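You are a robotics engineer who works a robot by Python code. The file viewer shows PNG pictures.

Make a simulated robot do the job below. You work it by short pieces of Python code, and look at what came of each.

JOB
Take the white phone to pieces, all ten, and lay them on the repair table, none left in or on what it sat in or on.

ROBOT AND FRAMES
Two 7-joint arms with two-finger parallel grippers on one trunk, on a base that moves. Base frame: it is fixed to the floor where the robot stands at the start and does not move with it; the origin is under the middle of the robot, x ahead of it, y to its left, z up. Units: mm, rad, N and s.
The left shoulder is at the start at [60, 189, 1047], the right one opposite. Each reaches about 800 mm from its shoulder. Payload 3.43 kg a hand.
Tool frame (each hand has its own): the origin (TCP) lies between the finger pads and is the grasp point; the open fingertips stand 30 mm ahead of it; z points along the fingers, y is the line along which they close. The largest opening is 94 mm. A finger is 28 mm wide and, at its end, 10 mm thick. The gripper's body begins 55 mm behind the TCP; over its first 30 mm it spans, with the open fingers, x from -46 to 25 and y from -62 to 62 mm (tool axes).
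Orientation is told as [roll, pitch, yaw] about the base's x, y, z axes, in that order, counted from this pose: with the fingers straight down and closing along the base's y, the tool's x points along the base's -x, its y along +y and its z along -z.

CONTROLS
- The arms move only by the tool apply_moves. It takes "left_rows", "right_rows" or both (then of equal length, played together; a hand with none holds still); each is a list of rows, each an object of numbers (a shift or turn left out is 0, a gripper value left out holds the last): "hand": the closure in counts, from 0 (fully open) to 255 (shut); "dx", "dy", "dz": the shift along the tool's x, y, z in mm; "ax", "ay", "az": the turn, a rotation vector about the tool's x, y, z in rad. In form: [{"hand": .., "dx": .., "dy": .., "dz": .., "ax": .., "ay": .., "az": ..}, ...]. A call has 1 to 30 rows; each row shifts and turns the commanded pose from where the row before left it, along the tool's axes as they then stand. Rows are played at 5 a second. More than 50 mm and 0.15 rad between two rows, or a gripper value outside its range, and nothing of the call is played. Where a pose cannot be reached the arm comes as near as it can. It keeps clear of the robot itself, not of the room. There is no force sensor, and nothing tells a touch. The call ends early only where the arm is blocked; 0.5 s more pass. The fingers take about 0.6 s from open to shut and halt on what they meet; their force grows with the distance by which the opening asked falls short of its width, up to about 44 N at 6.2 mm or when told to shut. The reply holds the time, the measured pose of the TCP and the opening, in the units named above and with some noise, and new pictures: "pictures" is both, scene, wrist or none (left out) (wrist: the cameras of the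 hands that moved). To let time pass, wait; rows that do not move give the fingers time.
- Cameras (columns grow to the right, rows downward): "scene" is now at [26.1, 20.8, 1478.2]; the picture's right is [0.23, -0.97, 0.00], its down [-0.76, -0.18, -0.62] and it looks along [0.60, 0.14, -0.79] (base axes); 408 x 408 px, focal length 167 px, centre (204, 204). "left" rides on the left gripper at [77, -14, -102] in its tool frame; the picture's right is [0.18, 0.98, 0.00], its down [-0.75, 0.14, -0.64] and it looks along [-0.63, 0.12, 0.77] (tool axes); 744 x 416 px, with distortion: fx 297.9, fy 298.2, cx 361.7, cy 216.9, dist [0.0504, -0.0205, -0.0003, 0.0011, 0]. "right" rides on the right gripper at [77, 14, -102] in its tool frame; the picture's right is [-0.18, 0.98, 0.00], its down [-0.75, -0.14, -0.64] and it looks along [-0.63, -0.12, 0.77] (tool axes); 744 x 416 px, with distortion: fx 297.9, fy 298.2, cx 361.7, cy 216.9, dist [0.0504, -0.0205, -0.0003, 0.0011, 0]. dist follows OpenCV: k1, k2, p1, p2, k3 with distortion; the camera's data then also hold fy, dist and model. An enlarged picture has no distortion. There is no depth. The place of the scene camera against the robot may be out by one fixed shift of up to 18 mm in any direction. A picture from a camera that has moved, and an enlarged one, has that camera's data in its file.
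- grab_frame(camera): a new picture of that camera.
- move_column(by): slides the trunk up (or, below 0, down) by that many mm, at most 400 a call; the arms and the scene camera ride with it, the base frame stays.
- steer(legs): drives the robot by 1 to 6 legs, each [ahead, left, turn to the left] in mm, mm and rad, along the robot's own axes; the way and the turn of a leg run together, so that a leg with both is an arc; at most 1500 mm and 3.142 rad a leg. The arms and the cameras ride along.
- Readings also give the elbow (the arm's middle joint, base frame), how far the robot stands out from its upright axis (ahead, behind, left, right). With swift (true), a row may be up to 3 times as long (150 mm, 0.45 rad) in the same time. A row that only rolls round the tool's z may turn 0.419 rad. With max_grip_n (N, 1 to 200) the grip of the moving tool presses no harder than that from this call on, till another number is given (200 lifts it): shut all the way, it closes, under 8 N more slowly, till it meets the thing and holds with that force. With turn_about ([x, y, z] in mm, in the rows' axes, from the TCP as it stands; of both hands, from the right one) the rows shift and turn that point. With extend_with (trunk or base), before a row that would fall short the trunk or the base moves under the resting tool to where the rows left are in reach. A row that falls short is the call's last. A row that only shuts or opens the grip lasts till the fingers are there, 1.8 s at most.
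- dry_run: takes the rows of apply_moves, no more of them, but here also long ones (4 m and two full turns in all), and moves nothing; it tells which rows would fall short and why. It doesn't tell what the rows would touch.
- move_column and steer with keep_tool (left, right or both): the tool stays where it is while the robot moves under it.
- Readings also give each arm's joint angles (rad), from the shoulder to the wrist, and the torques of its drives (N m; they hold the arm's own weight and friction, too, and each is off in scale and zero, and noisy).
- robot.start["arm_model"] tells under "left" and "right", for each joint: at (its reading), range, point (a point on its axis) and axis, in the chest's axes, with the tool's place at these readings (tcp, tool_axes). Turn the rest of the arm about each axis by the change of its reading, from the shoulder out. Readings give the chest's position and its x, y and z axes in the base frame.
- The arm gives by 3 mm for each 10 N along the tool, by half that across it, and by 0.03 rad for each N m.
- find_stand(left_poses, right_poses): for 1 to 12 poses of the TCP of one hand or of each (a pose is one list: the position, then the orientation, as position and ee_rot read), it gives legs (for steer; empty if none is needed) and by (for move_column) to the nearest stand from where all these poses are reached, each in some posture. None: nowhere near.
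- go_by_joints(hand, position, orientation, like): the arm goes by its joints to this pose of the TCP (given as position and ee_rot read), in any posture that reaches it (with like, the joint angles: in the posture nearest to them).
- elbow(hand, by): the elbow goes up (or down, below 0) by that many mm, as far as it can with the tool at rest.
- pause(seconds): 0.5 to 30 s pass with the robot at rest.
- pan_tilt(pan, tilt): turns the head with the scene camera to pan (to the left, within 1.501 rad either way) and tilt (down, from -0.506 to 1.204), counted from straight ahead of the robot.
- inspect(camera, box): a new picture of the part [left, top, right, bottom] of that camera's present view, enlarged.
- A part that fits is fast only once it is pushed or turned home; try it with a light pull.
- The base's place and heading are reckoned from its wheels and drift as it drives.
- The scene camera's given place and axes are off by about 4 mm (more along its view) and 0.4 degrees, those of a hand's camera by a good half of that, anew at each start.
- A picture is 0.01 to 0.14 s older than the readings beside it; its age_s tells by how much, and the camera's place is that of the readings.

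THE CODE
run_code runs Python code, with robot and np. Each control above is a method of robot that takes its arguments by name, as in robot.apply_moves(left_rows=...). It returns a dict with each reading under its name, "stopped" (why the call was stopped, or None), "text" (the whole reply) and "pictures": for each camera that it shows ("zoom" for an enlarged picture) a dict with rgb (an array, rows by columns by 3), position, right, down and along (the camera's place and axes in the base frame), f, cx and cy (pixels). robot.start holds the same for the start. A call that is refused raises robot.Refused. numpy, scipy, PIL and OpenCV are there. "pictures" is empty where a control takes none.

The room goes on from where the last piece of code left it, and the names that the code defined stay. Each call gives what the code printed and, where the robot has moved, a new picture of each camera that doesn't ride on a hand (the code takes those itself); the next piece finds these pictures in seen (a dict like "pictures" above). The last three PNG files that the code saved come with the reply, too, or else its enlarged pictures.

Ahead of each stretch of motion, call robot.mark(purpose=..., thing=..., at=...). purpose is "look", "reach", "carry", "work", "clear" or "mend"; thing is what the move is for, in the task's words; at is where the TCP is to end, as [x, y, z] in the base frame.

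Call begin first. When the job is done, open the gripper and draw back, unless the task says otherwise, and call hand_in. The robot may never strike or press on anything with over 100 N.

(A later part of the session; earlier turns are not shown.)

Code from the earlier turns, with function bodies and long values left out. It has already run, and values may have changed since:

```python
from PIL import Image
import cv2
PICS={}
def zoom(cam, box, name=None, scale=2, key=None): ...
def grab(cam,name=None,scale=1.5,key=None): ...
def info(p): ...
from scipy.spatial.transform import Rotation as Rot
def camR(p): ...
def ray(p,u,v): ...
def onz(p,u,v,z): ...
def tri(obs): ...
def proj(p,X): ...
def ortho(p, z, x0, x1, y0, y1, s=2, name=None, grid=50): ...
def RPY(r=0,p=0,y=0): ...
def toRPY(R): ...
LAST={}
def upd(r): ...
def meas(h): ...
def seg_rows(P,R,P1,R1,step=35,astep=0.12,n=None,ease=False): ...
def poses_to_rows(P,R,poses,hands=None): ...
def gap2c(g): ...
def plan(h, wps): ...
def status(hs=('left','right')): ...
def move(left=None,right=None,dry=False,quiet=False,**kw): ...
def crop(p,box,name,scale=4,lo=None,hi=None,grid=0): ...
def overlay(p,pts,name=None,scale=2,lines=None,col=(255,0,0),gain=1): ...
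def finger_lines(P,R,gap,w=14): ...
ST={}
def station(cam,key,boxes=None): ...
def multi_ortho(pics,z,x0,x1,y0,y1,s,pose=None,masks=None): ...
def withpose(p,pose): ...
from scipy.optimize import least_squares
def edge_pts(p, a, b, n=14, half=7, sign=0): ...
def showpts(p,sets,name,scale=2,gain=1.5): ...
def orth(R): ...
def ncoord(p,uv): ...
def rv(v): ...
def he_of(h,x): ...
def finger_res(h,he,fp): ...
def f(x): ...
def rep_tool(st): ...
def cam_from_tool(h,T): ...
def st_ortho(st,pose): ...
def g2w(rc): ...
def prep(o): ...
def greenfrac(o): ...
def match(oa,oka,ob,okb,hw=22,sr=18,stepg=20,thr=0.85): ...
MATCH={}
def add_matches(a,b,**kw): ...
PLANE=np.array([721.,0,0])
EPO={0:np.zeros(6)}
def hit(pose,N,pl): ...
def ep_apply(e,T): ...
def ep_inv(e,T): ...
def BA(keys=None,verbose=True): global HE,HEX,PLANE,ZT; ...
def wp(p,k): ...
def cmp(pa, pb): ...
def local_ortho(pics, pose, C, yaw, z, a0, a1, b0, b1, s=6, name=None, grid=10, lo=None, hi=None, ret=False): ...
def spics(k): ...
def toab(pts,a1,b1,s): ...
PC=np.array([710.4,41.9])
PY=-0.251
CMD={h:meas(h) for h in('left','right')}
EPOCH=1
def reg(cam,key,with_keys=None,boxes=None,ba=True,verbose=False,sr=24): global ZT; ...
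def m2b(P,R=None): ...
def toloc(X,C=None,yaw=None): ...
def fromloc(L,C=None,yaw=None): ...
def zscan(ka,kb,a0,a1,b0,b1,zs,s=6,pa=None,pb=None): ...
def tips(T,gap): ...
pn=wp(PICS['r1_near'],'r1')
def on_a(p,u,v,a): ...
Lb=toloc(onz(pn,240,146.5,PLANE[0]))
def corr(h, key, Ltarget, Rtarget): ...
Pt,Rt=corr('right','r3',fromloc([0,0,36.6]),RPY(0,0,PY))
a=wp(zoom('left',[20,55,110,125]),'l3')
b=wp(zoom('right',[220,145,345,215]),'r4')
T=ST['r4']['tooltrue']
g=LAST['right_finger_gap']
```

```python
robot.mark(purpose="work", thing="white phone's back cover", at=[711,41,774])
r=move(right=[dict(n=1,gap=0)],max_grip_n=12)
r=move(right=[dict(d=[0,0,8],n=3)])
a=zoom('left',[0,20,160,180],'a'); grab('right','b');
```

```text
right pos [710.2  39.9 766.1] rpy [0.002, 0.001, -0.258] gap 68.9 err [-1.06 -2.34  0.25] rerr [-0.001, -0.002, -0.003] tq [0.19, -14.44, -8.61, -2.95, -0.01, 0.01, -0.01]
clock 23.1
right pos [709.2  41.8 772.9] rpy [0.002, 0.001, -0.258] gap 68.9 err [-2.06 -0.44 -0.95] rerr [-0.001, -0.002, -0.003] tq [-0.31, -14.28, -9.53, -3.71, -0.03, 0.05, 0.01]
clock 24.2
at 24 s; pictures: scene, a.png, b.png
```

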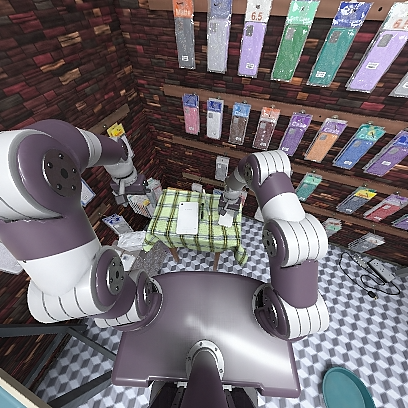

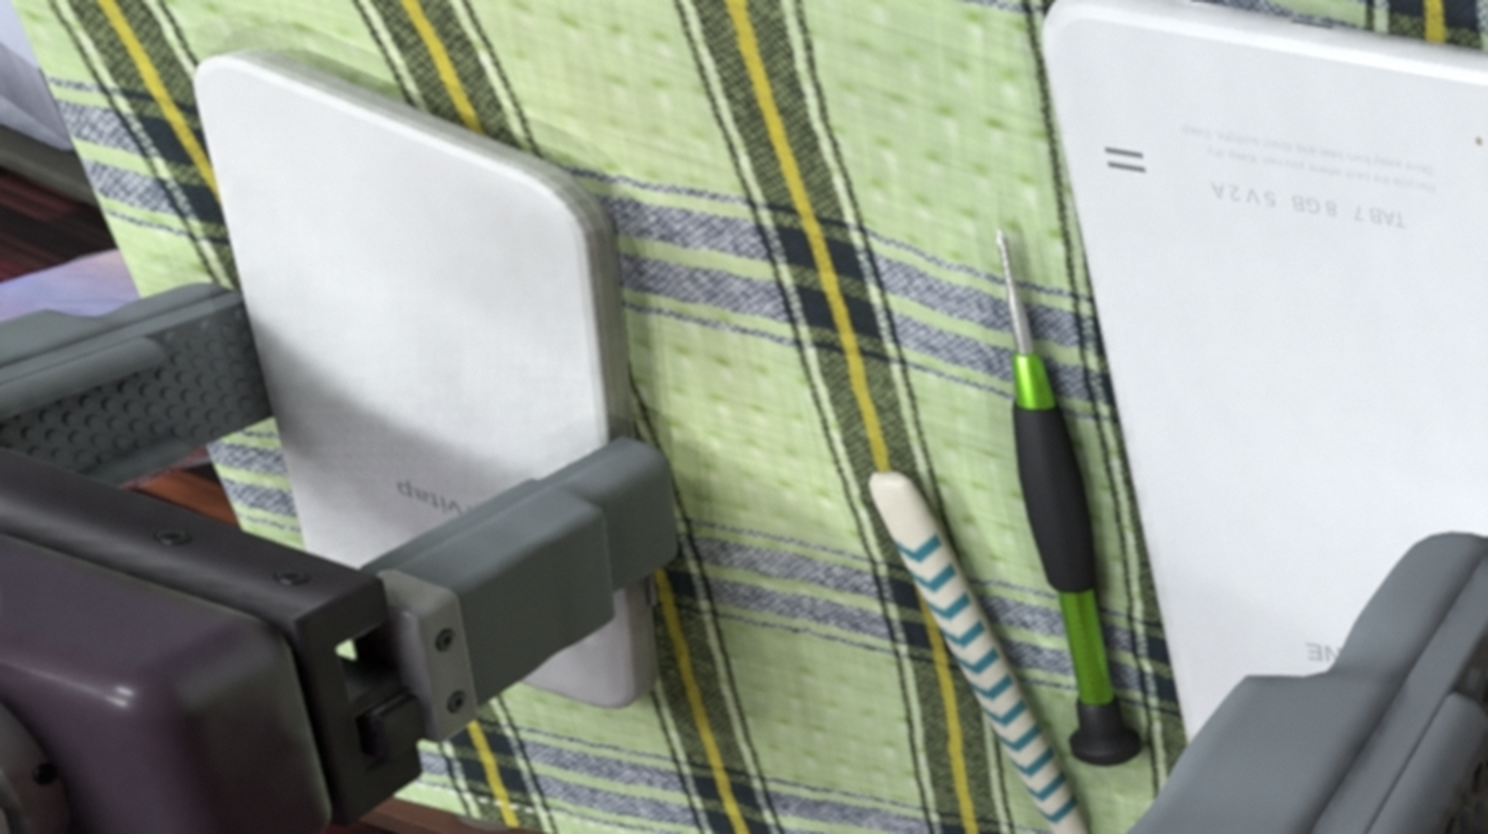

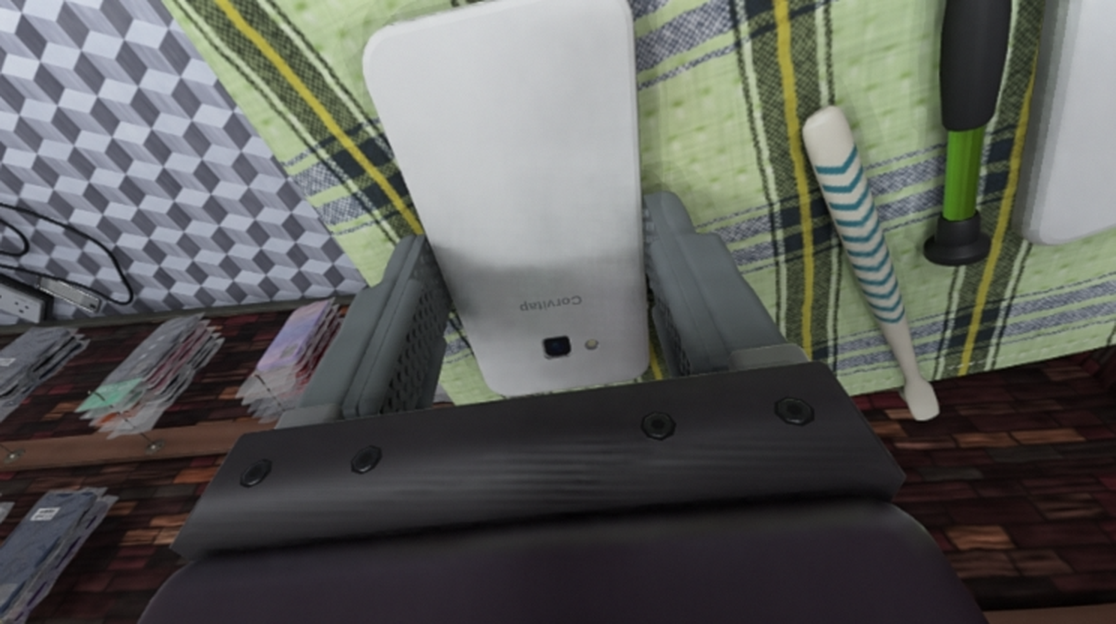

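```python
robot.mark(purpose="mend", thing="white phone's back cover", at=[711,41,767.5])
r=move(right=[dict(d=[0,0,-7.3],n=3)])
r=move(right=[dict(n=1,gap=74),dict(d=[0,0,1.5],n=1)])
def reg2(cam,key,ks,boxes=None,sr=15):
    # register one station against fixed earlier stations
    st=station(cam,key,boxes); st['epoch']=EPOCH
    T0=rep_tool(st); st['tool']=((T0[0]+st['tcp'][0])/2,T0[1])
    Tn=ep_apply(EPO[EPOCH],st['tool']); st['pose']=cam_from_tool(cam,Tn)
    for it,sr_ in enumerate((sr,6)):
        globals()['ZT']=PLANE[0]
        st['o'],st['ok']=st_ortho(st,st['pose']); st['opose']=st['pose']; st['oz']=PLANE[0]
        Ns=[];Ws=[]
        for k in ks:
            if add_matches(key,k,sr=sr_):
                Na,Nb=MATCH.pop((key,k)); Ns.append(Na); Ws.append(hit(ST[k]['pose'],Nb,PLANE))
        Ns=np.vstack(Ns);Ws=np.vstack(Ws)
        def T_(d): return (Tn[0]+d[:3],rv(d[3:])@Tn[1])
        def f(d):
            e=(hit(cam_from_tool(cam,T_(d)),Ns,PLANE)-Ws)[:,:2]/0.1; nr=np.linalg.norm(e,axis=1,keepdims=True)+1e-9
            return np.concatenate([(e*np.sqrt(np.log1p(nr**2))/nr).ravel()*min(1,np.sqrt(100/len(e))),d/[.7,.7,.7,.0015,.0015,.0015]])
        so=least_squares(f,np.zeros(6),x_scale=[1,1,1,.002,.002,.002])
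        st['tooltrue']=T_(so.x); st['pose']=cam_from_tool(cam,st['tooltrue'])
    e=np.linalg.norm((hit(st['pose'],Ns,PLANE)-Ws)[:,:2],axis=1)
    print(key,'n',len(Ns),'med',round(float(np.median(e)),3),'d',np.round(so.x,4).tolist())
    return st['tooltrue']
T=reg2('right','r5',['r3','r4','r2','l3'])
print(toloc(tips(T,LAST['right_finger_gap'])), toRPY(T[1]).round(4).tolist())
o=local_ortho(spics('r5'),ST['r5']['pose'],PC,PY,PLANE[0]+8.3,-80,80,-55,55,6,'a')
```

```text
right pos [711.6  42.4 765.6] rpy [0.002, 0.001, -0.258] gap 68.9 err [ 0.34  0.16 -0.95] rerr [-0.001, -0.002, -0.003] tq [-0.23, -15.03, -9.07, -3.26, -0.05, 0.0, 0.01]
clock 25.3
right pos [711.7  42.5 768.4] rpy [0.003, 0.002, -0.257] gap 73.7 err [0.44 0.26 0.35] rerr [-0.0, -0.001, -0.002] tq [-0.34, -14.18, -8.88, -3.17, -0.01, 0.09, 0.03]
clock 26.4
r5 n 475 med 0.075 d [-0.0303, -0.337, -0.074, -0.0014, 0.0005, 0.0007]
[[-14.07  37.39   9.79]
 [ 13.93  37.24   9.72]
 [-14.47 -36.31   9.72]
 [ 13.53 -36.46   9.64]] [0.0011, 0.0026, -0.2564]
at 26 s; pictures: scene, a.png
```

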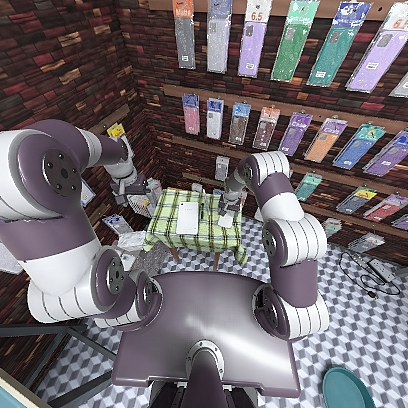

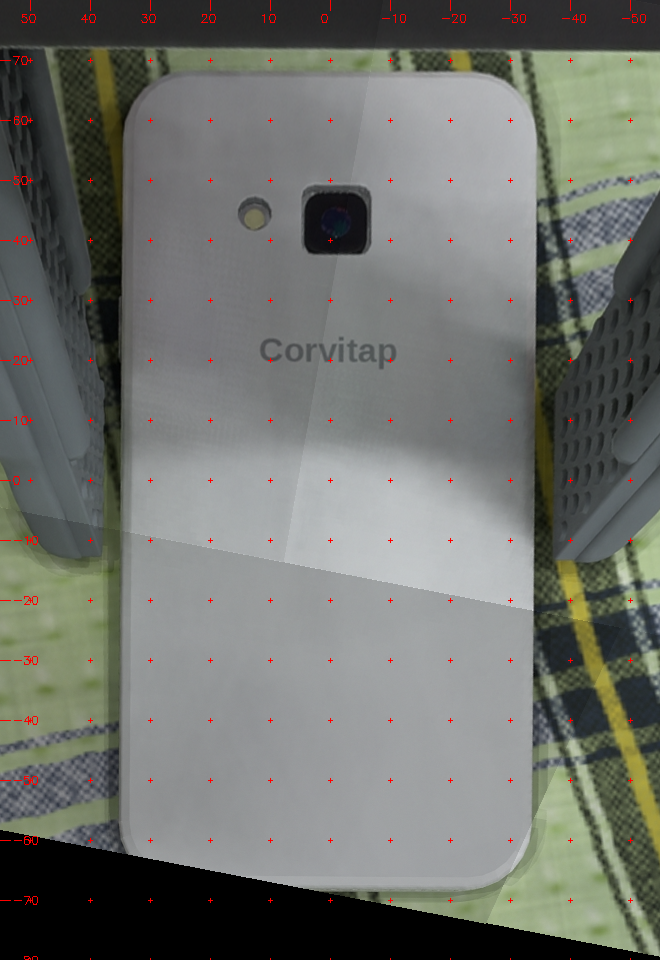

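```python
r=move(right=[dict(d=[0,0,-1.5],n=1)])
T=reg2('right','r6',['r3','r4','r2','l3'])
print(toloc(tips(T,LAST['right_finger_gap'])), toRPY(T[1]).round(4).tolist())
```

```text
right pos [710.1  41.6 767.5] rpy [0.003, 0.002, -0.257] gap 73.7 err [-1.16 -0.64  0.95] rerr [-0.0, -0.001, -0.002] tq [0.09, -13.84, -8.56, -3.09, 0.01, 0.0, -0.01]
clock 26.9
r6 n 490 med 0.064 d [0.2272, -0.0548, -0.0883, -0.0006, -0.0006, -0.0002]
[[-14.09  36.92   8.56]
 [ 13.91  36.77   8.49]
 [-14.47 -36.78   8.47]
 [ 13.53 -36.93   8.4 ]] [0.0012, 0.0025, -0.2562]
at 27 s; pictures: scene, 123_zoom.png, 124_zoom.png, 125_zoom.png
```

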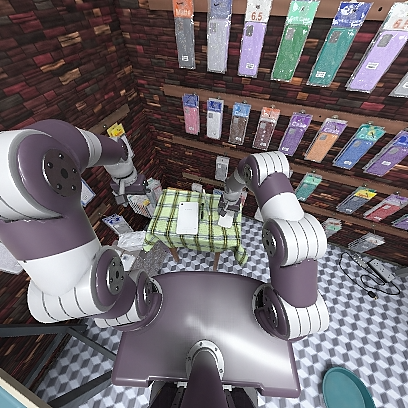

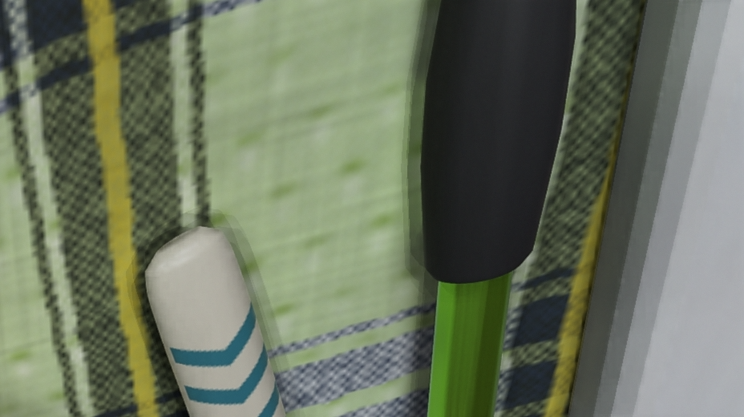

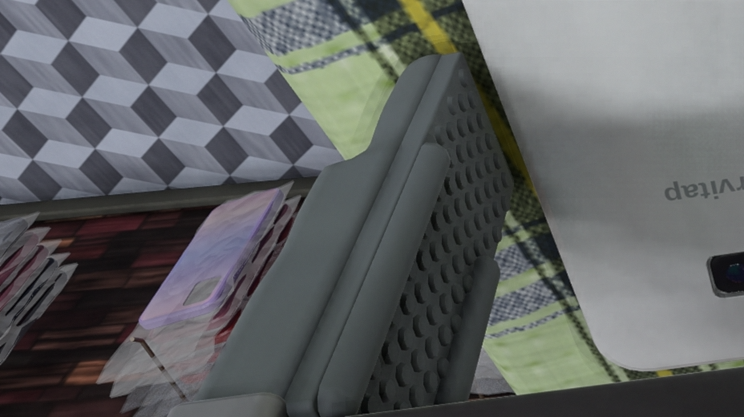

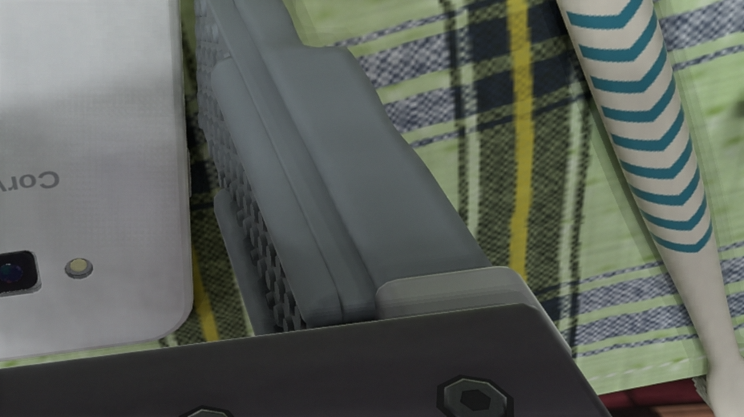

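```python
robot.mark(purpose="work", thing="white phone's back cover", at=[711,41,772])
r=move(right=[dict(d=[0,0,-0.4],n=1,gap=66),dict(n=2)],max_grip_n=8)
r=move(right=[dict(d=[0,0,6],n=3)])
a=zoom('left',[0,20,160,180],'a'); grab('right','b');
```

```text
right pos [710.1  41.5 766.3] rpy [-0.001, 0.004, -0.256] gap 69.0 err [-1.16 -0.74  0.15] rerr [-0.003, 0.002, -0.001] tq [-0.33, -14.16, -8.78, -3.1, 0.01, 0.19, -0.01]
clock 28.8
right pos [710.1  42.6 772.7] rpy [-0.002, 0.006, -0.256] gap 69.0 err [-1.16  0.36  0.55] rerr [-0.004, 0.004, -0.001] tq [-0.27, -13.97, -9.4, -3.64, -0.02, 0.1, 0.01]
clock 29.7
at 30 s; pictures: scene, a.png, b.png
```

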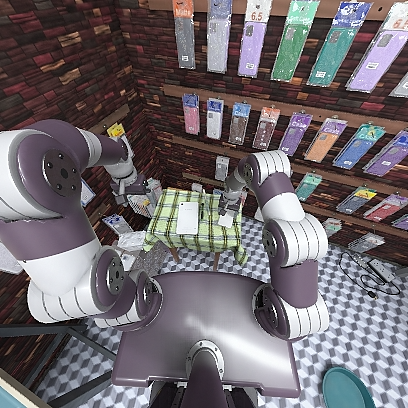

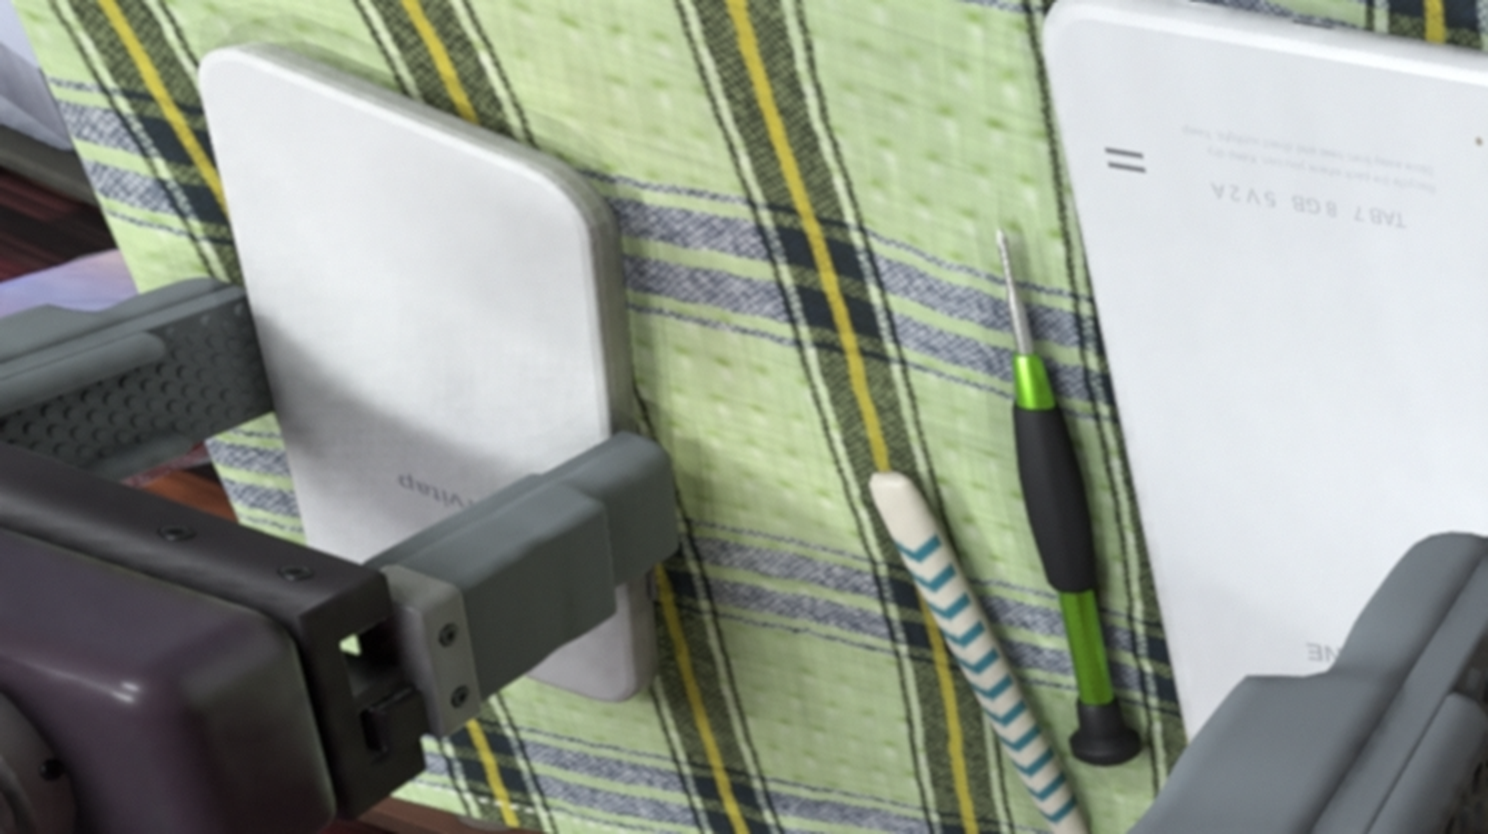

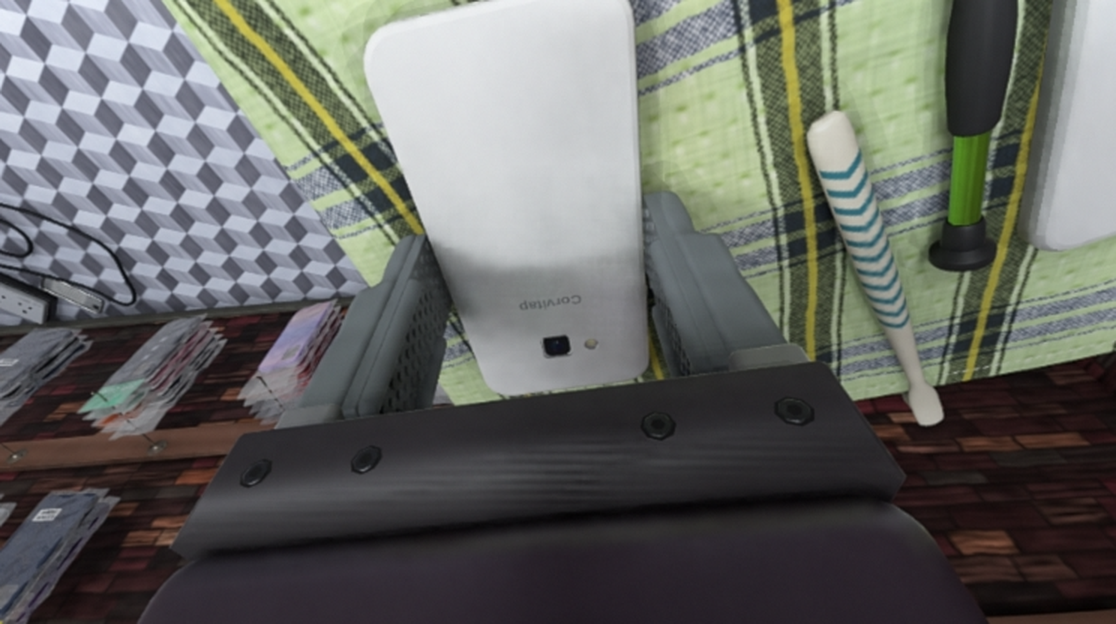

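```python
T=reg2('right','r7',['r3','r4','r2','l3'])
g=LAST['right_finger_gap']
print(toloc(tips(T,g)), toRPY(T[1]).round(4).tolist())
reg2('left','l4',['l3','l2','r2'],boxes=[[0,0,186,104],[0,100,186,204],[186,0,372,104],[372,0,558,104],[300,100,486,204]])
print(zscan('r7','l4',17,27,-14,-1,np.arange(12,19,0.1)))
a=wp(zoom('left',[20,55,110,125]),'l4'); b=wp(zoom('right',[300,170,440,260]),'r7')
overlay(a,None,'a',2,finger_lines(*T,g),gain=1.0); overlay(b,None,'b',2,finger_lines(*T,g),gain=1.2);
# size of the cover seen from the right camera gives its height
for z in (14,15,16):
    raw=local_ortho(spics('r7'),ST['r7']['pose'],PC,PY,PLANE[0]+z,-80,80,-45,45,6,ret=True,grid=0); q=dict(rgb=raw)
    e=toab(edge_pts(q,((45+34)*6,(80-45)*6),((45+34)*6,(80-20)*6),6,half=14),80,45,6); e2=toab(edge_pts(q,((45-15)*6,(80-68)*6),((45+15)*6,(80-68)*6),6,half=14),80,45,6); e3=toab(edge_pts(q,((45+12)*6,(80+68)*6),((45+22)*6,(80+68)*6),4,half=14),80,45,6)
    print(z,e[:,1],e2[:,0],e3[:,0])
```

```text
r7 n 450 med 0.08 d [0.2715, 0.1915, 0.1355, -0.0004, -0.0004, 0.0017]
[[-14.87  34.64  14.12]
 [ 13.13  34.48  13.97]
 [-15.25 -34.36  14.27]
 [ 12.75 -34.52  14.11]] [-0.0021, 0.0056, -0.2565]
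l4 n 1250 med 0.035 d [0.0702, -0.3269, -0.2609, -0.0002, -0.0005, -0.0003]
(16.2, 0.84)
14 [-35.26 -35.26 -35.35 -36.22 -35.16 -35.18] [69.53 69.33 69.39 69.3  67.83 67.85] [-69.8  -69.79 -69.83 -69.69]
15 [-34.85 -34.88 -34.87 -35.87 -34.8  -34.76] [68.36 68.35 68.35 68.19 66.69 66.67] [-69.8  -69.83 -69.84 -69.8 ]
16 [-34.49 -34.49 -34.53 -35.78 -34.4  -34.38] [67.28 67.14 67.14 67.18 65.73 65.75] [-69.83 -69.86 -69.87 -69.77]
at 30 s; pictures: a.png, b.png
```

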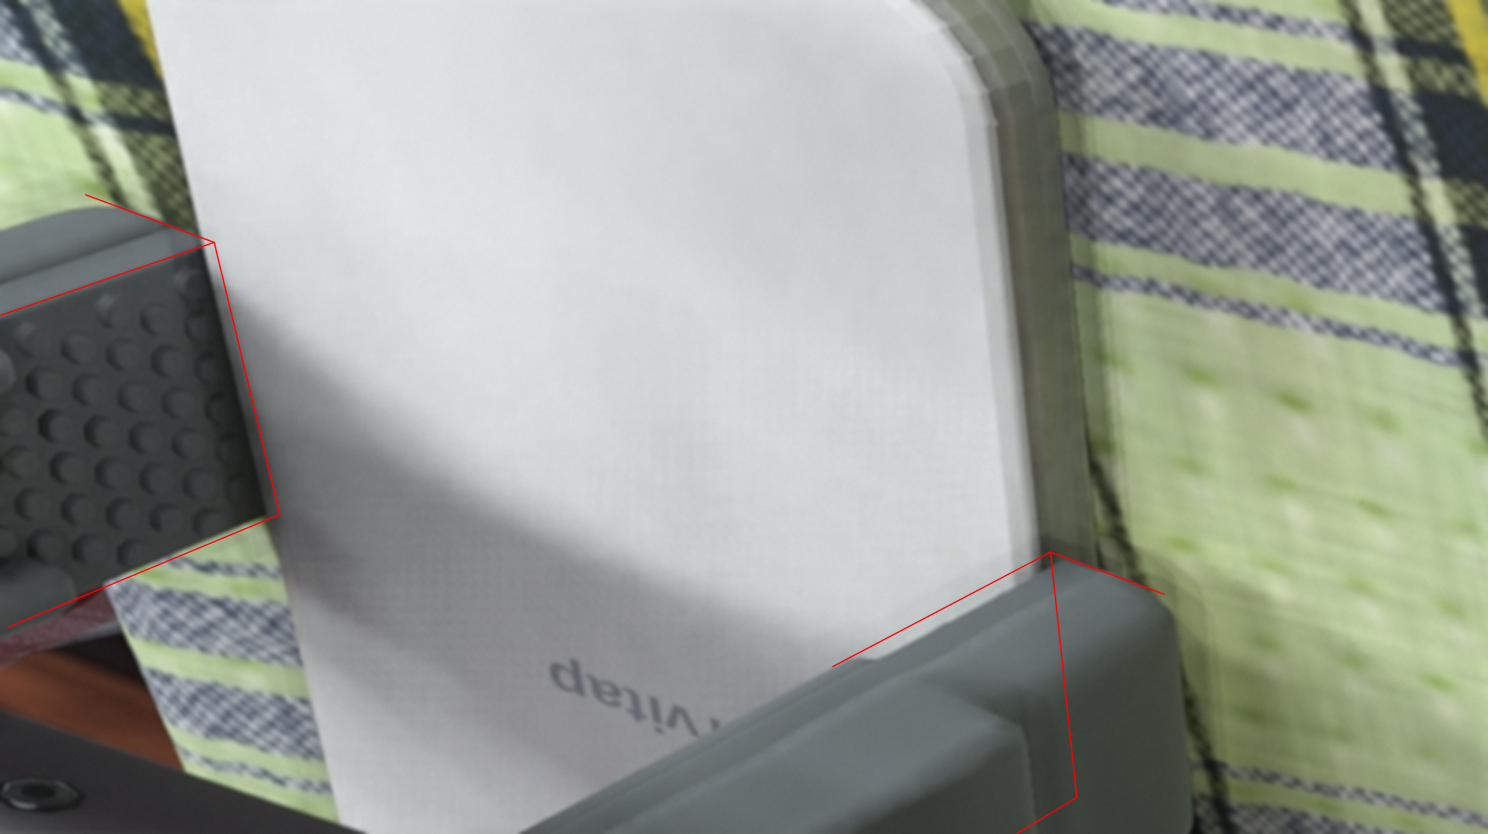

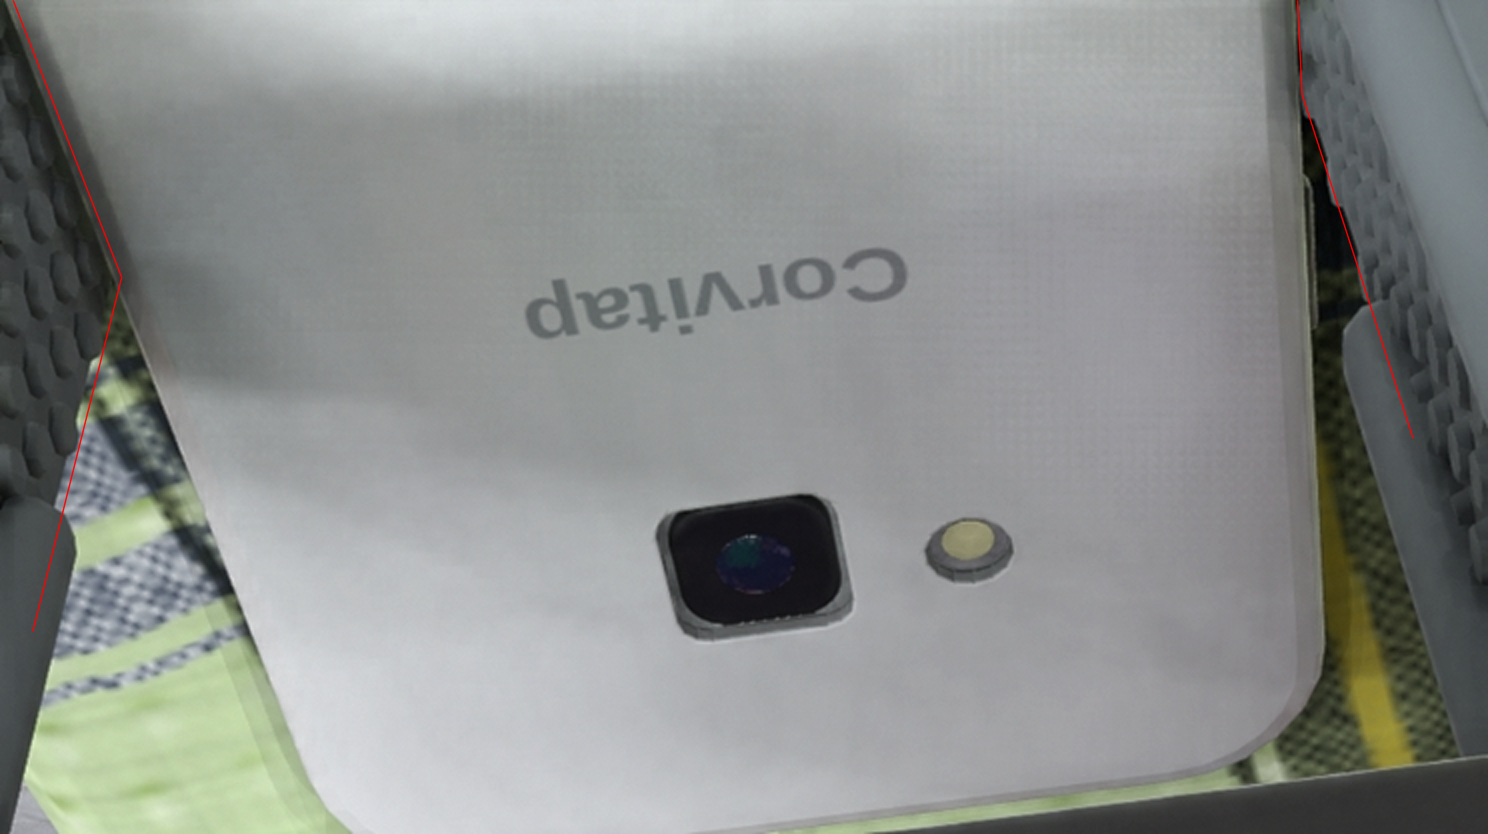

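```python
AM=robot.start['arm_model']
def FK(h,q,chest=None):
    m=AM[h]; R=np.eye(3); t=np.zeros(3); pts=[]
    for i in range(7):
        p=np.array(m['point'][i]); a=np.array(m['axis'][i]); a=a/np.linalg.norm(a)
        pts.append(R@p+t)
        Ri=rv(a*(q[i]-m['at'][i])); t=t+R@(p-Ri@p); R=R@Ri
    P=R@np.array(m['tcp'])+t; Rt=R@orth(np.array(m['tool_axes']).T)
    c=np.array(LAST['chest position'] if chest is None else chest); C=orth(np.array(LAST['chest axes']).T)
    return c+C@P,C@Rt,np.array(pts)@C.T+c
for h in('left','right'):
    P,R,pts=FK(h,LAST[h+'_joint angles']); print(P,LAST[h+'_position'],toRPY(R),pts.round(0).tolist())
def IK(h,P,R,q0=None,chest=None,w=0.02):
    q0=np.array(LAST[h+'_joint angles'] if q0 is None else q0); rg=np.array(AM[h]['range'])
    def f(q):
        p,r_,_=FK(h,q,chest); return np.concatenate([(p-P)/1.,Rot.from_matrix(r_@R.T).as_rotvec()*200,w*(q-q0)])
    so=least_squares(f,np.clip(q0,rg[:,0]+.011,rg[:,1]-.011),bounds=(rg[:,0]+.01,rg[:,1]-.01),max_nfev=100)
    return so.x,float(np.linalg.norm(so.fun[:6]))
def Rhor(head,up=1,pitch=0):
    z=np.array([np.cos(head)*np.cos(pitch),np.sin(head)*np.cos(pitch),np.sin(pitch)]); y=np.cross(z,[0,0,up]); y/=np.linalg.norm(y); x=np.cross(y,z); return np.array([x,y,z]).T
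rng=np.random.default_rng(0)
for head in(-0.6,-0.9,-1.2,-1.57):
  for up in(1,-1):
    P=np.array([680,90,830.])-78*np.array([np.cos(head),np.sin(head),0]); R=Rhor(head,up); sols=[]
    for q4,q5,q6 in[(0,0,0),(1.5,-1,0),(-1.5,-1,0),(1.5,-1,2),(-1.5,-1,-2),(1.5,.8,-2),(-1.5,.8,2),(0,-1,2.5),(0,-1,-2.5)]:
        q,e=IK('left',P,R,[0,0.3,0.5,1.9,q4,q5,q6])
        if e<1 and not any(np.abs(q[4:]-s_[4:]).max()<0.5 for s_ in sols): sols.append(q)
    print(head,up,[np.round(q,2).tolist() for q in sols])
```

```text
[ 599.09  388.64 1007.18] [599.5, 388.6, 1005.0] [ 0.  0. -0.] [[295.0, 323.0, 948.0], [295.0, 324.0, 1048.0], [297.0, 324.0, 1207.0], [370.0, 339.0, 1351.0], [457.0, 358.0, 1325.0], [599.0, 389.0, 1212.0], [599.0, 389.0, 1142.0]]
[710.08  41.69 774.67] [710.1, 42.6, 772.7] [-0.    0.   -0.26] [[293.0, -54.0, 948.0], [293.0, -54.0, 1048.0], [398.0, -30.0, 1165.0], [553.0, 5.0, 1199.0], [623.0, 21.0, 1140.0], [711.0, 41.0, 980.0], [711.0, 42.0, 910.0]]
-0.6 1 []
-0.6 -1 [[-0.45, 0.49, 1.44, 1.5, -0.15, -1.85, -0.04]]
-0.9 1 [[-0.05, 0.74, 1.03, 1.67, -0.87, -1.77, 2.92]]
-0.9 -1 [[-0.05, 0.68, 1.13, 1.6, -0.86, -1.74, -0.2]]
-1.2 1 [[0.11, 0.5, 1.48, 1.01, -1.31, -1.53, -2.99], [0.11, 0.99, 0.57, 1.74, -1.31, -1.61, 2.99]]
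-1.2 -1 [[0.11, 0.87, 0.78, 1.59, -1.31, -1.6, -0.1]]
-1.57 1 [[0.13, 0.83, 1.1, 0.82, -1.69, -1.62, -2.76]]
-1.57 -1 [[0.13, 1.06, 0.53, 1.34, -1.7, -1.6, 0.21]]
at 30 s; pictures: none, as the robot has not moved
```

```python
RL=Rhor(-np.pi/2,1)
PLpre=np.array([680,215,820.])
q1,e=IK('left',PLpre,RL,[0.13,0.83,0.9,1.1,-1.69,-1.62,-2.76]); print(q1,e)
q0=np.array(LAST['left_joint angles'])
box=np.array([[x,y,z] for x in(-46,25) for y in(-75,75) for z in(-55,-110)]+[[x,y,30] for x in(-14,14) for y in(-57,57)]+[[97,-14,-102]])
for t in np.linspace(0,1,11):
    P,R,pts=FK('left',q0+(q1-q0)*t); B=box@R.T+P
    print(round(t,1),P.round(0),'min z',B[:,2].min().round(0),'min y',B[:,1].min().round(0),'max x',B[:,0].max().round(0),'wrist',pts[5].round(0))
print(toRPY(RL))
r=move(right=[dict(d=[0,0,20],n=2),dict(p=[680,60,862],R=RPY(0,0,-np.pi/2))],dry=True)
```

```text
[ 0.25  0.97  0.86  0.98 -1.8  -1.65 -2.82] 7.777556279834601e-07
0.0 [ 599.  389. 1007.] min z 977.0 min y 313.0 max x 645.0 wrist [ 599.  389. 1212.]
0.1 [663. 426. 985.] min z 943.0 min y 324.0 max x 722.0 wrist [ 627.  396. 1185.]
0.2 [726. 448. 968.] min z 915.0 min y 342.0 max x 785.0 wrist [ 651.  402. 1153.]
0.3 [783. 449. 951.] min z 893.0 min y 367.0 max x 848.0 wrist [ 671.  408. 1118.]
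0.4 [829. 430. 932.] min z 869.0 min y 359.0 max x 892.0 wrist [ 688.  413. 1079.]
0.5 [857. 394. 910.] min z 847.0 min y 319.0 max x 912.0 wrist [ 699.  417. 1038.]
0.6 [863. 349. 885.] min z 827.0 min y 285.0 max x 897.0 wrist [706. 421. 995.]
0.7 [845. 300. 861.] min z 810.0 min y 235.0 max x 896.0 wrist [707. 422. 951.]
0.8 [804. 257. 840.] min z 792.0 min y 199.0 max x 867.0 wrist [703. 423. 907.]
0.9 [746. 227. 826.] min z 778.0 min y 181.0 max x 811.0 wrist [694. 422. 863.]
1.0 [680. 215. 820.] min z 774.0 min y 185.0 max x 755.0 wrist [680. 420. 820.]
solution.py:74: UserWarning: Gimbal lock detected. Setting third angle to zero since it is not possible to uniquely determine all angles.
[-1.57  1.57  0.  ]
every row is in reach
at 30 s; pictures: scene
```

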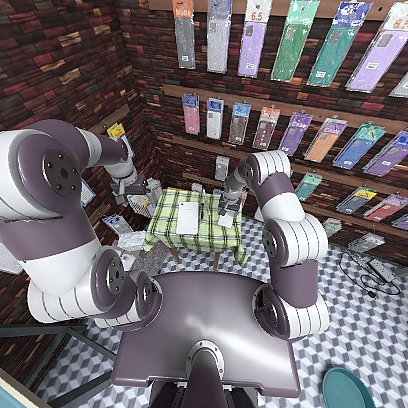

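```python
a=zoom('scene',[120,70,280,230],'a',2.5,key='s_wall'); b=grab('left','b',2,key='l_wall')
Image.fromarray(robot.start['pictures']['scene']['rgb']).resize((1224,1224),Image.LANCZOS).crop((350,150,1000,800)).save('c.png')
```

```text
at 30 s; pictures: a.png, b.png, c.png
```

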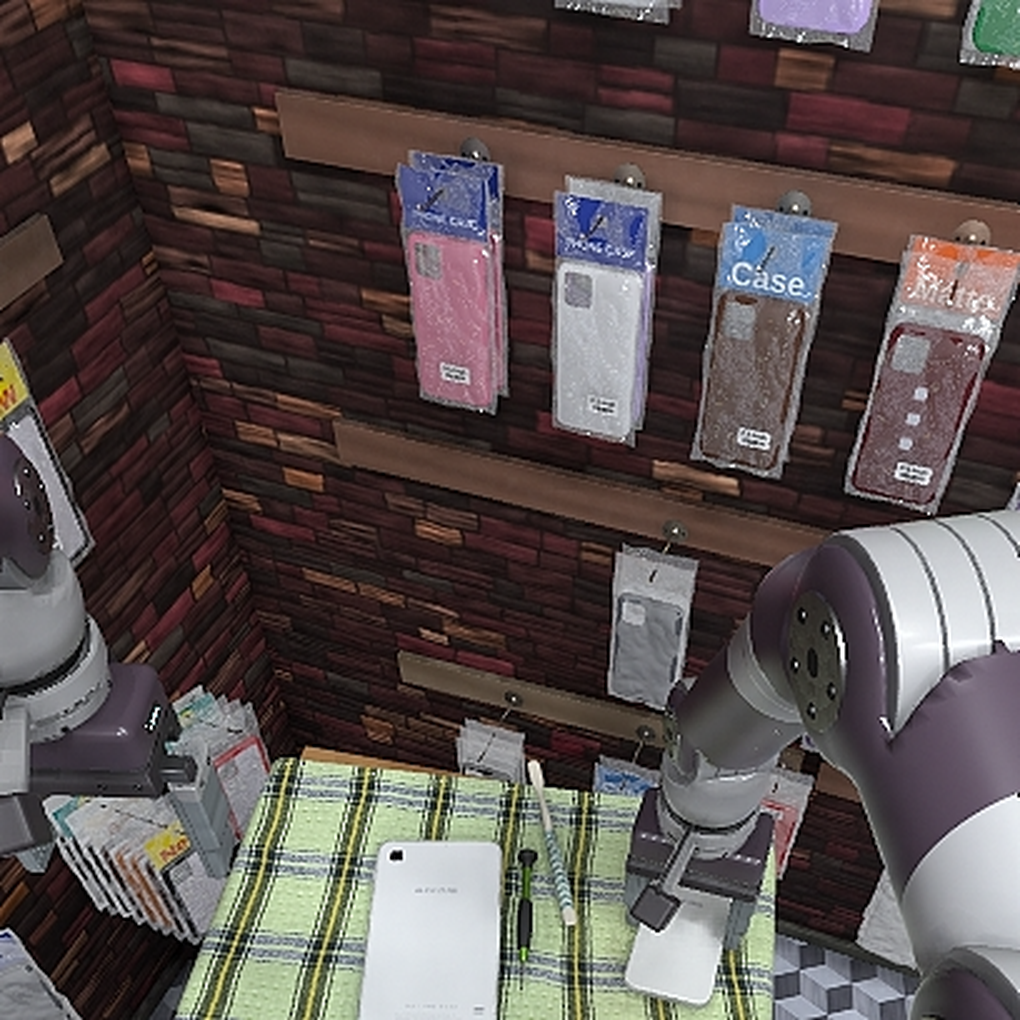

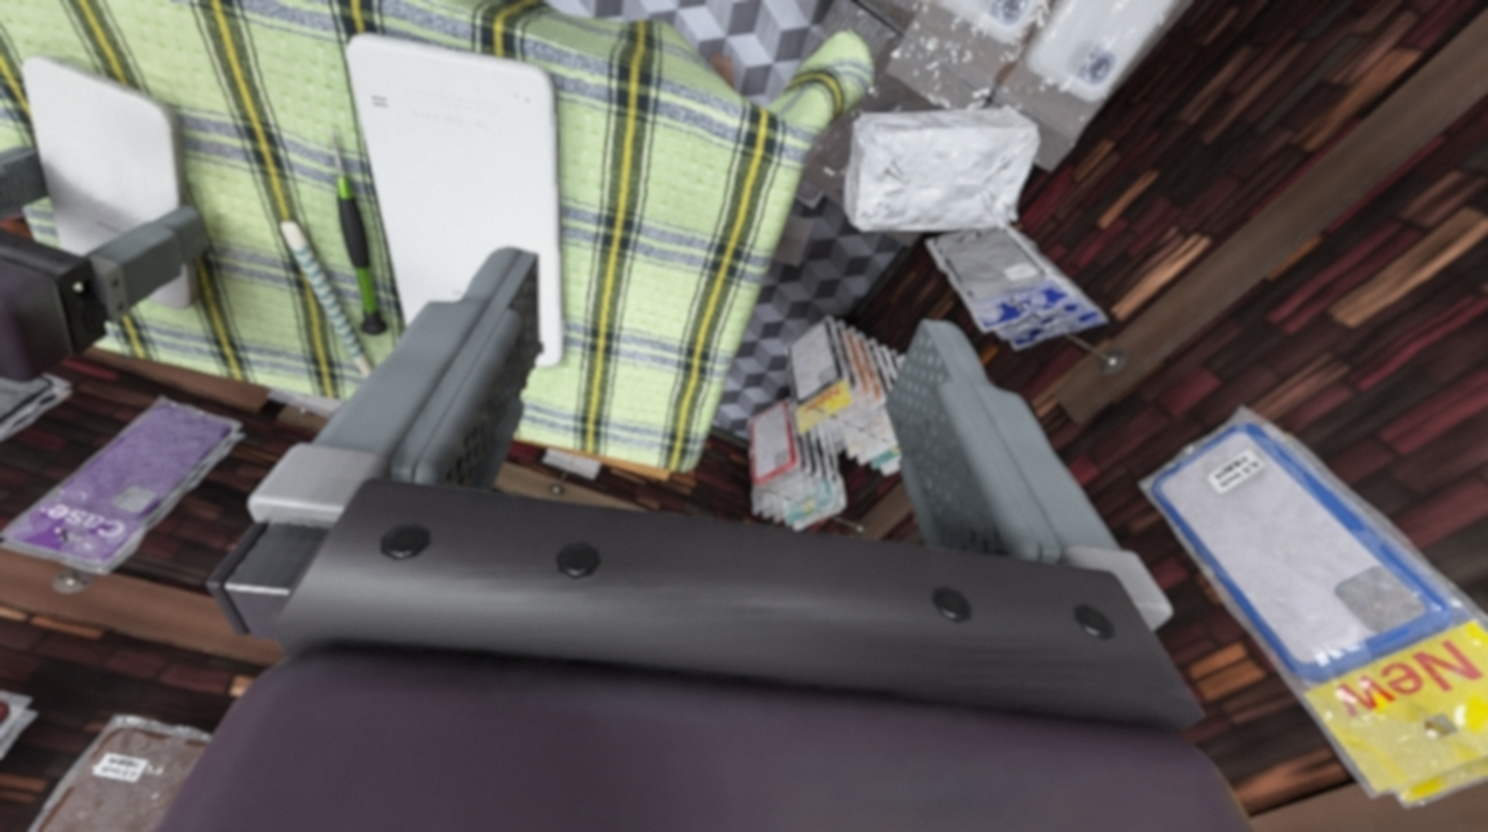

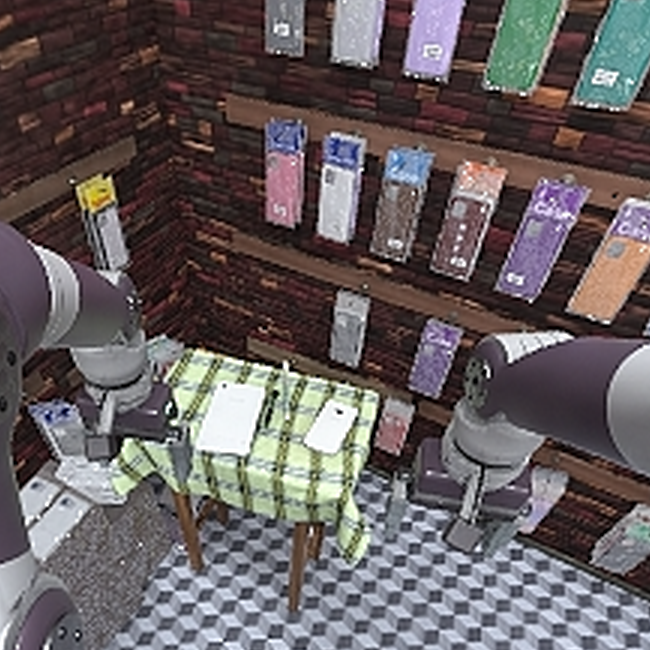

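```python
S0=robot.start['pictures']['scene']; SW=PICS['s_wall']; LW=PICS['l_wall']
print('brown label',tri([(SW,753/2.5,438/2.5),(LW,120/2,767/2)]))
print('pink label',tri([(SW,454/2.5,374/2.5),(S0,(350+281)/3,(150+209)/3)]))
print('rail end',tri([(SW,278/2.5,93/2.5),(S0,(350+226)/3,(150+95)/3)]))
print('blue pack (left wall)',tri([(LW,1235/2,472/2),(S0,(350+112)/3,(150+255)/3)]), tri([(LW,1145/2,485/2),(SW,70/2.5,565/2.5)]))
```

```text
brown label (array([1149.21,  -23.29,  894.83]), [2.18, 2.18])
pink label (array([1210.85,  258.41,  916.26]), [0.2, 0.2])
rail end (array([1296.88,  405.29, 1111.61]), [2.35, 2.35])
blue pack (left wall) (array([ 471.84,  285.28, 1190.48]), [9.9, 9.9]) (array([ 431.36,  237.19, 1280.24]), [41.97, 41.97])
at 30 s; pictures: none, as the robot has not moved
```

```python
import warnings; warnings.filterwarnings('ignore')
robot.mark(purpose="reach", thing="white phone's body", at=PLpre.tolist())
r=robot.go_by_joints(hand='left',position=PLpre.tolist(),orientation=[float(v) for v in toRPY(RL)],like=[float(v) for v in q1]); upd(r); print(r['text'])
CMD['left']=(PLpre,RL); status()
grab('left','a'); b=zoom('right',[300,170,440,260],'b')
T=reg2('right','r8',['r3','r4','r2','l3']); print(toloc(tips(T,69)))
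```

```text
clock: 33.6
left_position: [680.5, 214.7, 819.6]
left_ee_rot: [-0.481, 1.569, 1.089]
left_finger_gap: 93.7
left_joint angles: [0.25, 0.915, 0.819, 1.086, -1.803, -1.644, -2.831]
left_joint torques: [0.29, -10.14, -5.44, -1.92, 0.47, -0.82, 0.05]
left_elbow: [560.2, 388.7, 1067.2]
right_position: [710.2, 42.2, 772.8]
right_ee_rot: [-0.002, 0.006, -0.256]
right_finger_gap: 69.0
right_joint angles: [-0.229, 0.803, 0.187, 1.642, 0.003, 0.513, 0.478]
right_joint torques: [-0.14, -14.68, -8.79, -3.26, -0.02, -0.01, 0.0]
right_elbow: [548.8, 9.1, 1198.7]
trunk travel left (down, up): [-619.0, 371.0]
robot x, y, heading: [234.9, 132.6, -0.004]
stands out: [528.0, 258.0, 323.0, 267.0]
chest position: [235.1, 134.6, 1030.6]
chest axes: [[1.0, -0.0049, -0.0023], [0.0049, 1.0, -0.0005], [0.0023, 0.0005, 1.0]]
head pan, tilt: [0.049, 0.949]
left pos [680.5 214.7 819.6] rpy [-0.481, 1.569, 1.089] gap 93.7 err [ 0.5 -0.3 -0.4] rerr [0.002, -0.001, -0.001] tq [0.29, -10.14, -5.44, -1.92, 0.47, -0.82, 0.05]
right pos [710.2  42.2 772.8] rpy [-0.002, 0.006, -0.256] gap 69.0 err [-1.06 -0.04  0.65] rerr [-0.004, 0.004, -0.001] tq [-0.14, -14.68, -8.79, -3.26, -0.02, -0.01, 0.0]
r8 n 445 med 0.079 d [0.2548, 0.2146, 0.2025, -0.0004, -0.0004, 0.0017]
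[[-14.71  34.28  14.28]
 [ 13.29  34.12  14.12]
 [-15.09 -34.72  14.44]
 [ 12.9  -34.88  14.27]]
at 34 s; pictures: scene, a.png, b.png
```

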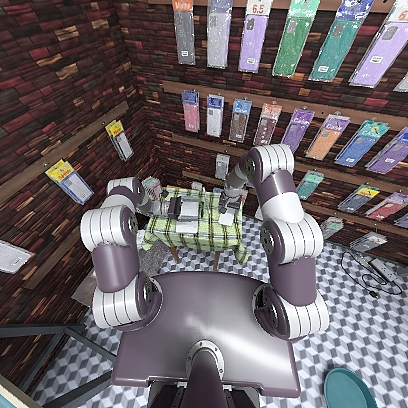

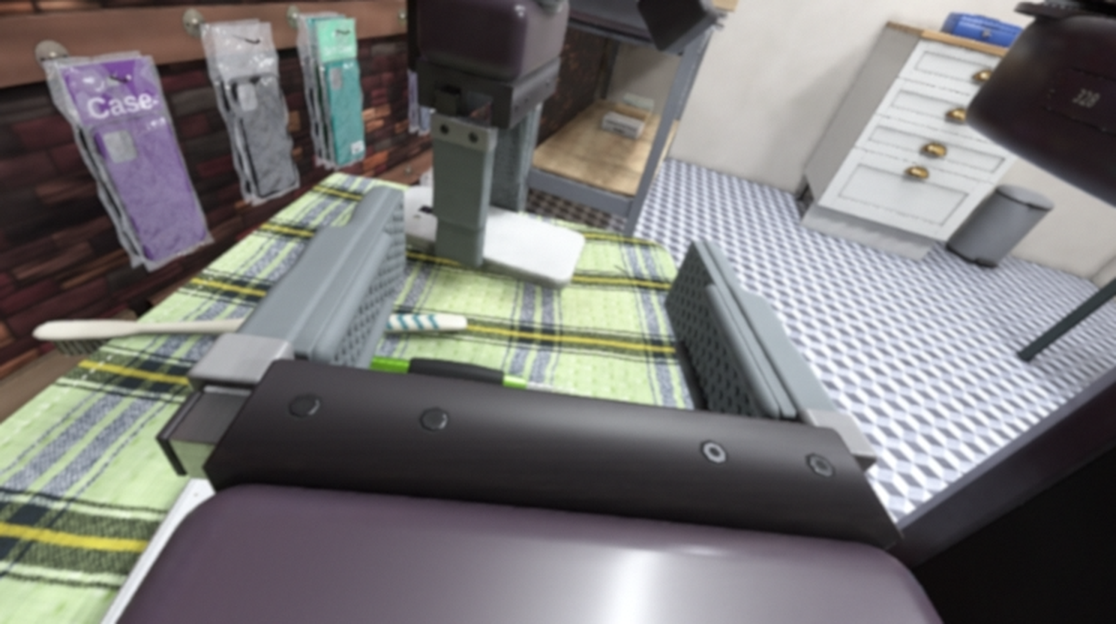

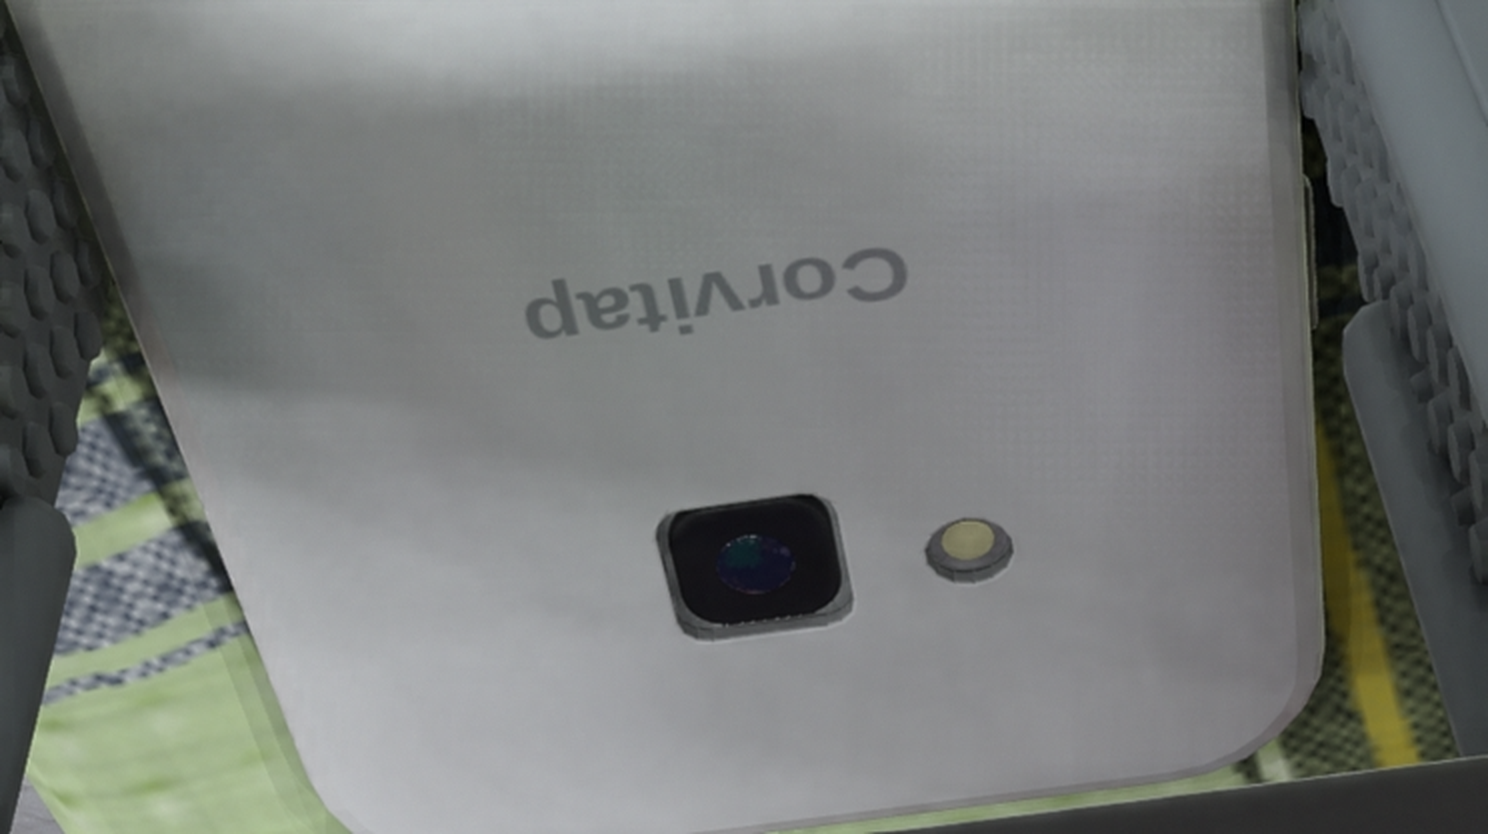

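```python
a=zoom('left',[270,130,394,200],key='l5_side')
crop(a,[0,0,744,417],'a',2,20,220)
crop(a,[270,200,690,400],'b',3.5,40,200)
zoom('scene',[130,150,270,270],'c',2.5);
```

```text
at 34 s; pictures: a.png, b.png, c.png
```

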